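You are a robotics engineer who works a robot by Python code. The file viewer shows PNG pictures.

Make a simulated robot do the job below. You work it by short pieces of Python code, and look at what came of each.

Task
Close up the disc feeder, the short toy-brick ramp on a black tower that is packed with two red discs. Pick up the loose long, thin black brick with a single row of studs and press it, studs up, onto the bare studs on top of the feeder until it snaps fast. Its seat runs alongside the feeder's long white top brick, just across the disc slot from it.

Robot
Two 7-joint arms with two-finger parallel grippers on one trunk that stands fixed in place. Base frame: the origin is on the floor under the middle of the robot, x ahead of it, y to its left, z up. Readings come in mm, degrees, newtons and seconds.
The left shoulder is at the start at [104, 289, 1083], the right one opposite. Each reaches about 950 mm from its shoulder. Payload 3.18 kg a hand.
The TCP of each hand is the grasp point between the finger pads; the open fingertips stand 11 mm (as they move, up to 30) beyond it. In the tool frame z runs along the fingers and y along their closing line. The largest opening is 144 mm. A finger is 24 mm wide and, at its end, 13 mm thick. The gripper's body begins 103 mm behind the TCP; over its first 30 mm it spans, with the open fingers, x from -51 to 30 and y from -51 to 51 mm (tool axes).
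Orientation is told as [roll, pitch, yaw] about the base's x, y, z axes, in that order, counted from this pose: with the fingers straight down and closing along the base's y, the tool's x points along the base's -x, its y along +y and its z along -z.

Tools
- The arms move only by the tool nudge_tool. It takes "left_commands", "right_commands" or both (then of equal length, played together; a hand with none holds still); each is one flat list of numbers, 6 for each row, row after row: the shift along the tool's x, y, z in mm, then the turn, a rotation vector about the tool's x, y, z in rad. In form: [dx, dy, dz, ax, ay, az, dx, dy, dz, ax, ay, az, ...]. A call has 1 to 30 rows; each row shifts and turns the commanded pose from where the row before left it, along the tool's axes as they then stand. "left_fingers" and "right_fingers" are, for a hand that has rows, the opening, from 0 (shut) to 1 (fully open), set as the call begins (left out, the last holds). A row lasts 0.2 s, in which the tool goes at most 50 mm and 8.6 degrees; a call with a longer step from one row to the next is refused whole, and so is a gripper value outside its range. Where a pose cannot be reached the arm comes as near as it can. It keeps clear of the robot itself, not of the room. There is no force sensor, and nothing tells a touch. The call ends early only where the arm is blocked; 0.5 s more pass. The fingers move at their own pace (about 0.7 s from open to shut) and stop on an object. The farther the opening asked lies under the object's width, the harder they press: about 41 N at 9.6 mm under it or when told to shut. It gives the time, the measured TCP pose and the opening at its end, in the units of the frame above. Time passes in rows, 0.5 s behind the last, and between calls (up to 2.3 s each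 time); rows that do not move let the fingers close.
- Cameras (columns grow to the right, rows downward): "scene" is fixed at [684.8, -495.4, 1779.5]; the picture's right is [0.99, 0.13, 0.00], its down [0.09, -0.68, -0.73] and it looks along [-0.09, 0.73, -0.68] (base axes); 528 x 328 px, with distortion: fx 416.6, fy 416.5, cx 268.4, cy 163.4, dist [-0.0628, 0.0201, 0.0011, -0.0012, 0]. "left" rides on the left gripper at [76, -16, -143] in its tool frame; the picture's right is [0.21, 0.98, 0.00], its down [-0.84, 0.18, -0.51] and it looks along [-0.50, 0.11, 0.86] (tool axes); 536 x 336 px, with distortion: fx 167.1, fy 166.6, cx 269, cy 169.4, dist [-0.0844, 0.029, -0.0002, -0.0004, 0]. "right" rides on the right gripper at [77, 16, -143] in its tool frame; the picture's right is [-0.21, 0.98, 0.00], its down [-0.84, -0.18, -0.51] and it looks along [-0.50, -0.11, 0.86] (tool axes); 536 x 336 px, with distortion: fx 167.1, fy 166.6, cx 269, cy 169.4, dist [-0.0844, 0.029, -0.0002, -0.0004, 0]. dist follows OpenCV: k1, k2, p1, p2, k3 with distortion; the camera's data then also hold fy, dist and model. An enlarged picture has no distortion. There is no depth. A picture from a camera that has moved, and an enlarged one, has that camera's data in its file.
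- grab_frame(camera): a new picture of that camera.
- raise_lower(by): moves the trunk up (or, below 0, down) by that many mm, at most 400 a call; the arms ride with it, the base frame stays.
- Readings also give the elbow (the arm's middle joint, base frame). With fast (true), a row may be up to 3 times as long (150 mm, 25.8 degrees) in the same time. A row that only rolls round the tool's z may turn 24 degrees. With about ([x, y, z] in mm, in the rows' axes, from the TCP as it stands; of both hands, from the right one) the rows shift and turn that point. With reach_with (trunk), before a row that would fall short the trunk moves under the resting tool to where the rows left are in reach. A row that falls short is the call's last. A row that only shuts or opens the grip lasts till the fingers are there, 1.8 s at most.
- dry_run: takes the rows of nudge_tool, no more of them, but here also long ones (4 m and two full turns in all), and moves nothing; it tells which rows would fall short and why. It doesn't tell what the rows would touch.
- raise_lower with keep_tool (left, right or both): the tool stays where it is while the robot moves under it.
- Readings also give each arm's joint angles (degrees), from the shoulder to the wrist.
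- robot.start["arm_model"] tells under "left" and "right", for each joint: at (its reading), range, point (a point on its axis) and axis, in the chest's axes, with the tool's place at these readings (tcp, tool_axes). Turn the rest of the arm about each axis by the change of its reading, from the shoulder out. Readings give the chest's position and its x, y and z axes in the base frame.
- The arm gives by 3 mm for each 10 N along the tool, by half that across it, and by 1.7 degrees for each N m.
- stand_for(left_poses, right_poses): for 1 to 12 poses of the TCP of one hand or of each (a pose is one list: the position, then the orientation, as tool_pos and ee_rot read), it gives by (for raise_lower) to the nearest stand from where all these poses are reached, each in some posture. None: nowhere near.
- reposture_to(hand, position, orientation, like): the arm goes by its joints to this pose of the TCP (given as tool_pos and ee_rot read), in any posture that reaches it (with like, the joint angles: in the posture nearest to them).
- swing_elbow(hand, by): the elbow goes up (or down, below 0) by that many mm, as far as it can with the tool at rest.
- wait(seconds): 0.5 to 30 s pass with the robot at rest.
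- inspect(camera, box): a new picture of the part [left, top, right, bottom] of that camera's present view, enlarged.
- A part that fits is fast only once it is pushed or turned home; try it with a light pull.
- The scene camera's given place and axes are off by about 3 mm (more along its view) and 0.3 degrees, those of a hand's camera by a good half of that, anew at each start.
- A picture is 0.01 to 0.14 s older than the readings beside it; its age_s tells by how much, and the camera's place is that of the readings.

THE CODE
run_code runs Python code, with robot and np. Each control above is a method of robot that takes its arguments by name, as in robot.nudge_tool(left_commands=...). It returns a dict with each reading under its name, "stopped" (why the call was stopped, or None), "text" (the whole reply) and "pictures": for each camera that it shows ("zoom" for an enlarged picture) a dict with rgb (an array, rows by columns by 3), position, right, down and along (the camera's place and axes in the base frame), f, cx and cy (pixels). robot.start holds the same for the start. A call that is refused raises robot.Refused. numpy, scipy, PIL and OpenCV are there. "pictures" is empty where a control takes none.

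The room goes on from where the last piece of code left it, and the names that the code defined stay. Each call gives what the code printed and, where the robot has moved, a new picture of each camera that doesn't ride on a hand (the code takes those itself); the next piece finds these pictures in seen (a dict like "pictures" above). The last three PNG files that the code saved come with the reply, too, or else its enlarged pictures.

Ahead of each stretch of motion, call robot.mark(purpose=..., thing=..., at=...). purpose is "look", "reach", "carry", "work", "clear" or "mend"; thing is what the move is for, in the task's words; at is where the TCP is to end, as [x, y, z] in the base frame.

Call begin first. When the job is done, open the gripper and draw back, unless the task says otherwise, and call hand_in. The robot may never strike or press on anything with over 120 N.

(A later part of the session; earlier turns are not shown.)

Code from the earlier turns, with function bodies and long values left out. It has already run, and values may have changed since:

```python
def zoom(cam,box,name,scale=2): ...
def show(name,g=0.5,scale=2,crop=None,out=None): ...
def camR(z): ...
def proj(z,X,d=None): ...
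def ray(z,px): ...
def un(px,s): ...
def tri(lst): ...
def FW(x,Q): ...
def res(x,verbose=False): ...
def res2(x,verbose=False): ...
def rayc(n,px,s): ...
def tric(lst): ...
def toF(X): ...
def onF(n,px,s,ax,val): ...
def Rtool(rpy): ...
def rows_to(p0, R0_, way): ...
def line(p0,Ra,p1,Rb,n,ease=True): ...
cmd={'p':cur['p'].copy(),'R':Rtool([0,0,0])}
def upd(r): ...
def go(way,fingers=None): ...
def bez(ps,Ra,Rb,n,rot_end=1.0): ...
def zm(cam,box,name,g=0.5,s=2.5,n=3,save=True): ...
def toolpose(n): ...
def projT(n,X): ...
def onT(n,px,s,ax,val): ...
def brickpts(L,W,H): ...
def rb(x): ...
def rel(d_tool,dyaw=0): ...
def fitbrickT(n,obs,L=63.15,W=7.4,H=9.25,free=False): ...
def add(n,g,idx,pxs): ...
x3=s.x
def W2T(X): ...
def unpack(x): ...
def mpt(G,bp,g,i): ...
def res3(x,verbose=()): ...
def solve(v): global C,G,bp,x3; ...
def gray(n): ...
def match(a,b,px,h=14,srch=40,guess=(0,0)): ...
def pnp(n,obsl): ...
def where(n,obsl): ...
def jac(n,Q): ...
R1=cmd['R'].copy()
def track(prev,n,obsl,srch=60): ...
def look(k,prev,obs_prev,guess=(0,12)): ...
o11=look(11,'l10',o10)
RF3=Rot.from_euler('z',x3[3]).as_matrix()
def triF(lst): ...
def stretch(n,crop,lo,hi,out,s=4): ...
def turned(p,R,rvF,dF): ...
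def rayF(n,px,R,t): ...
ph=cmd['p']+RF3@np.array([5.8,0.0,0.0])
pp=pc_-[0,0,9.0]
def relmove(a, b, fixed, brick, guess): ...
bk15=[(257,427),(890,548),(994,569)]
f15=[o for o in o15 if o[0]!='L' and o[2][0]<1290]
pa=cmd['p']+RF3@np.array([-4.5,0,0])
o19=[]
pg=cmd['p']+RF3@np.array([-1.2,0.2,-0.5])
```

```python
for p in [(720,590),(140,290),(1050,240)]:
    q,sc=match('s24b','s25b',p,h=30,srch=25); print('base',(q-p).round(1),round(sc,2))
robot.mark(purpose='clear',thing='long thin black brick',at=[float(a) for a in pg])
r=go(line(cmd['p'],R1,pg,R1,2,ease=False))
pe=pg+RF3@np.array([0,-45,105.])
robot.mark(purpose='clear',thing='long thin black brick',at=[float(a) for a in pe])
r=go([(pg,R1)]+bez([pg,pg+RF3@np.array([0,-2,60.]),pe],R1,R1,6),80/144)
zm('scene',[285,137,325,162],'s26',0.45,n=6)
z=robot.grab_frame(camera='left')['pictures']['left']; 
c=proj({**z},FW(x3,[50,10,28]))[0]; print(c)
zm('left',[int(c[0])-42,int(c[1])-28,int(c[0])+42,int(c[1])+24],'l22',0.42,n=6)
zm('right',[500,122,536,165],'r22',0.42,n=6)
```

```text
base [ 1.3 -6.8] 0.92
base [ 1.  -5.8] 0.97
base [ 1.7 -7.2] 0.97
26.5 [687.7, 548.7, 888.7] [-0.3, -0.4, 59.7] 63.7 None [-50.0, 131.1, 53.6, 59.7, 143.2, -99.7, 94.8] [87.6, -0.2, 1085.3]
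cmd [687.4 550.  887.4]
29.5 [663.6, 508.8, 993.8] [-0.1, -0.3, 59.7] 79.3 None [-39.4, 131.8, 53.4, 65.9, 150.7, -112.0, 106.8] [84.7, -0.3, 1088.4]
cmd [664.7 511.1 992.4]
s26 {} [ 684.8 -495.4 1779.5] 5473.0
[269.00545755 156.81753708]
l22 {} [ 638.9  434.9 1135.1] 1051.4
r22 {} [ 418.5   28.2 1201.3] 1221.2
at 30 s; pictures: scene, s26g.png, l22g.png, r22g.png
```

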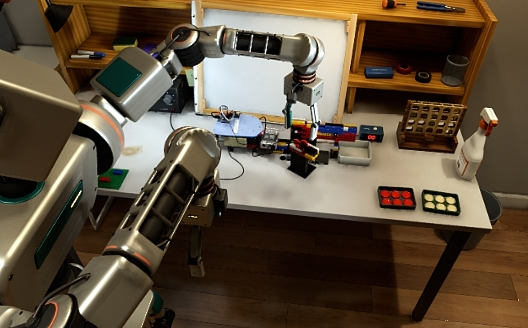

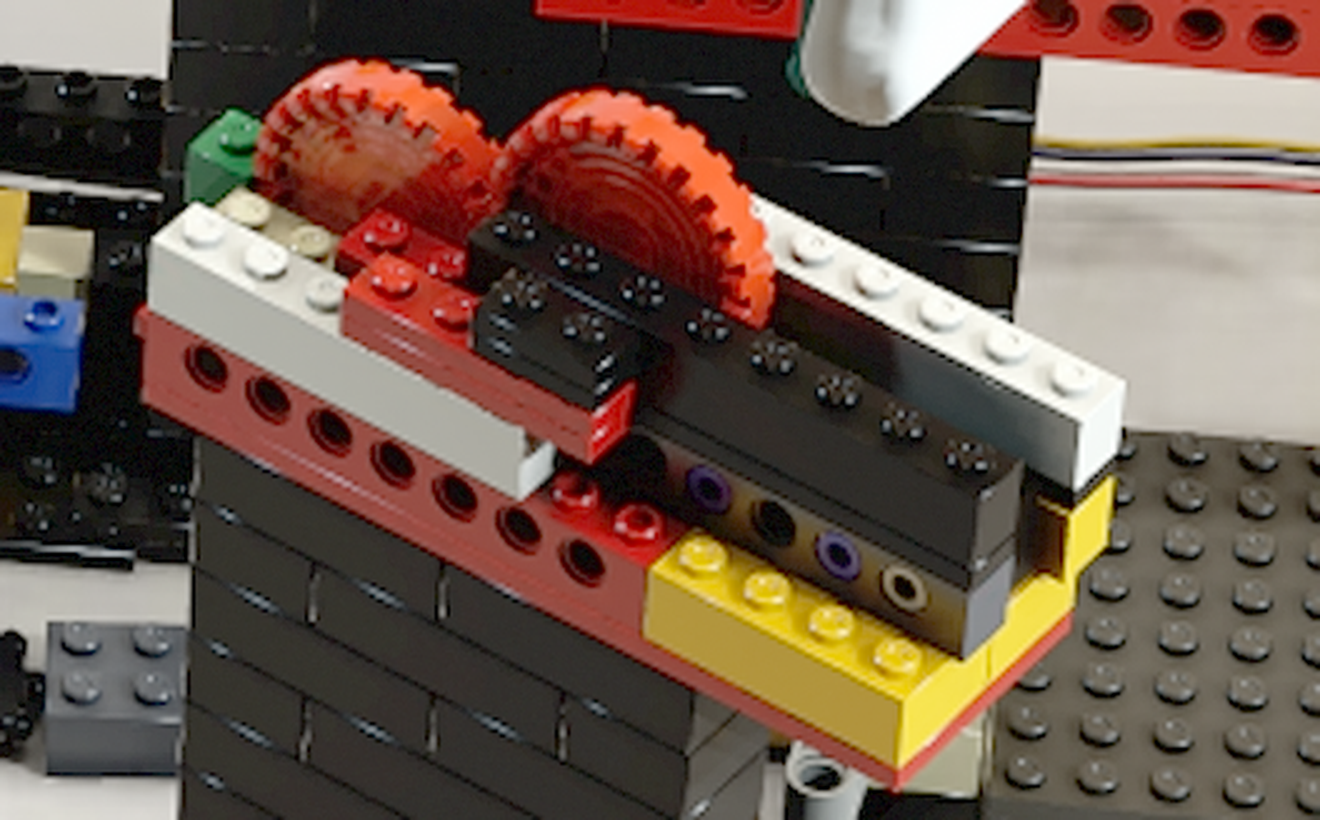

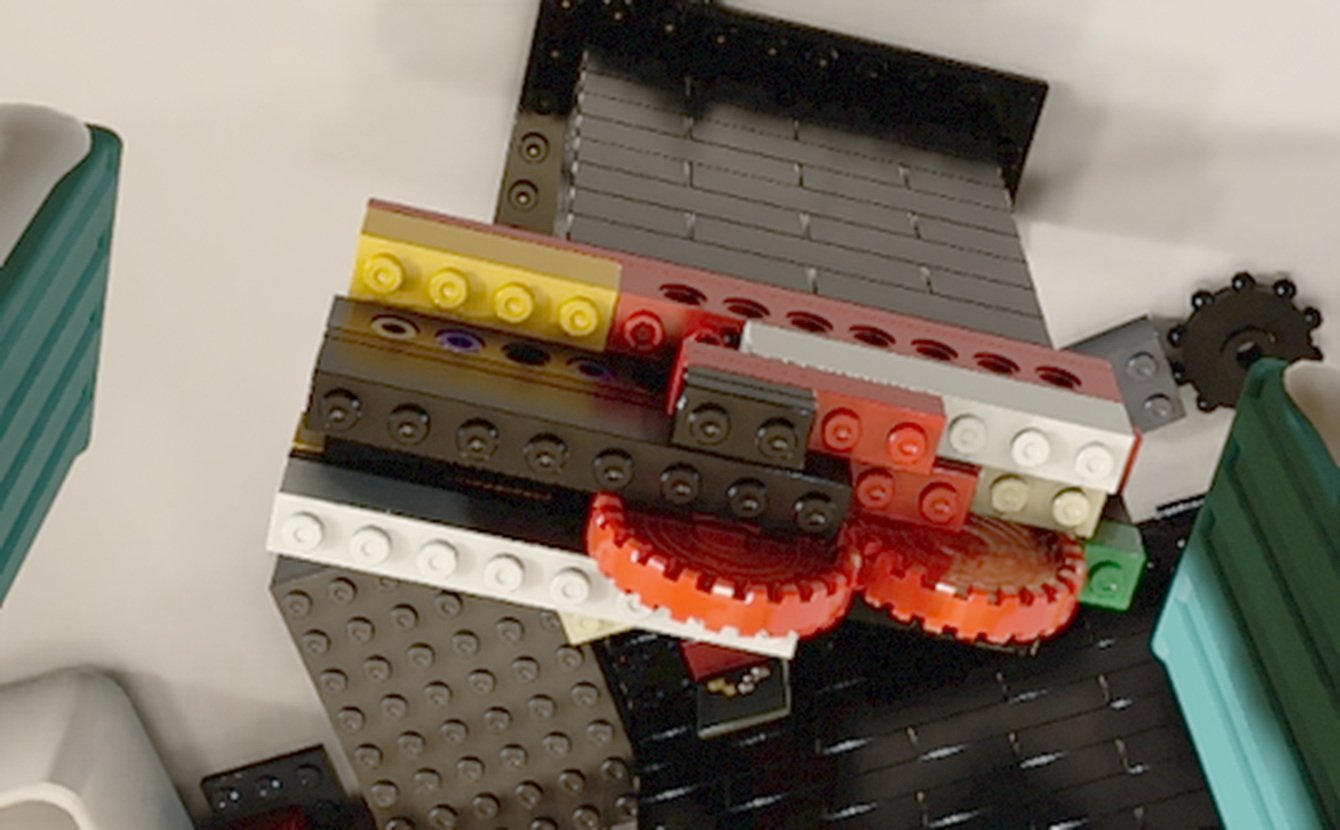

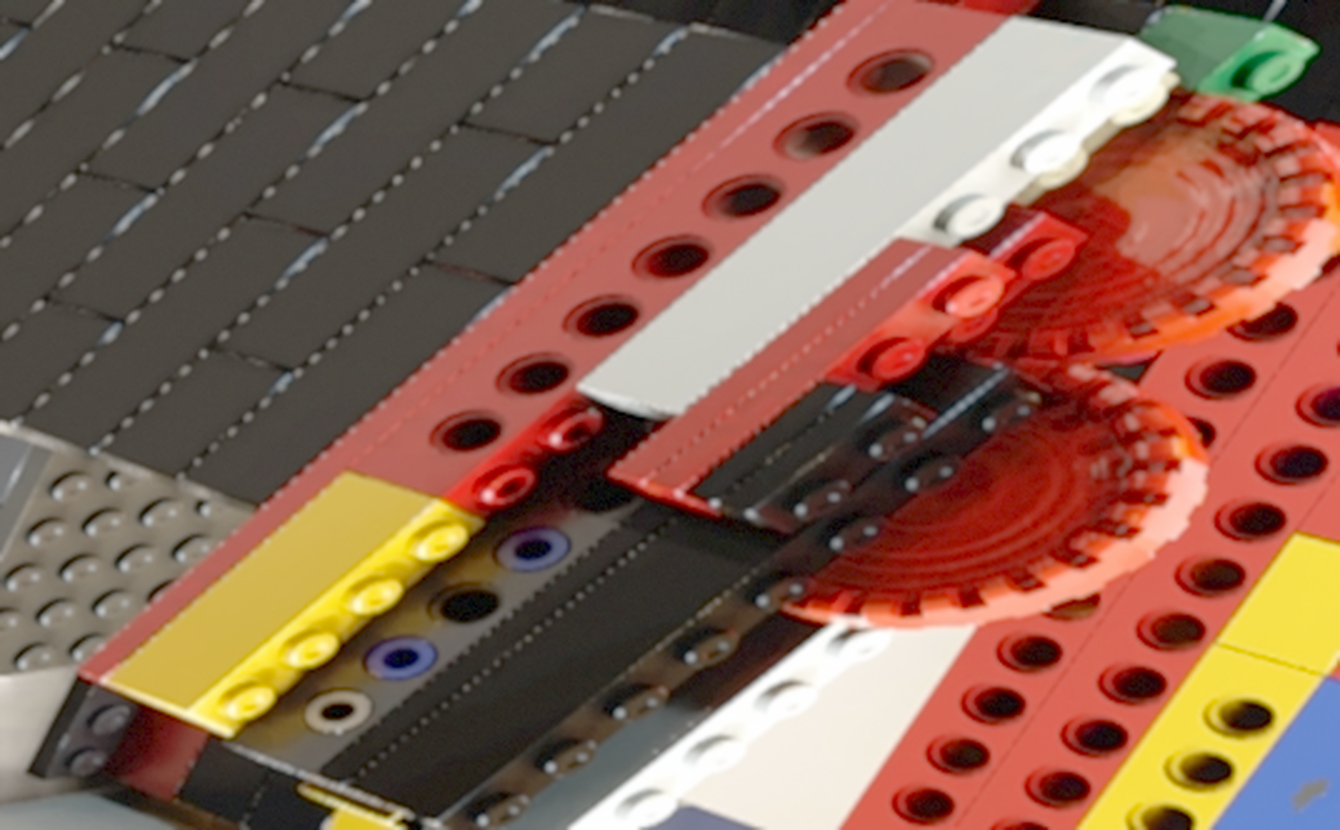

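Request:
hand_in()

```text
Handed in.
```

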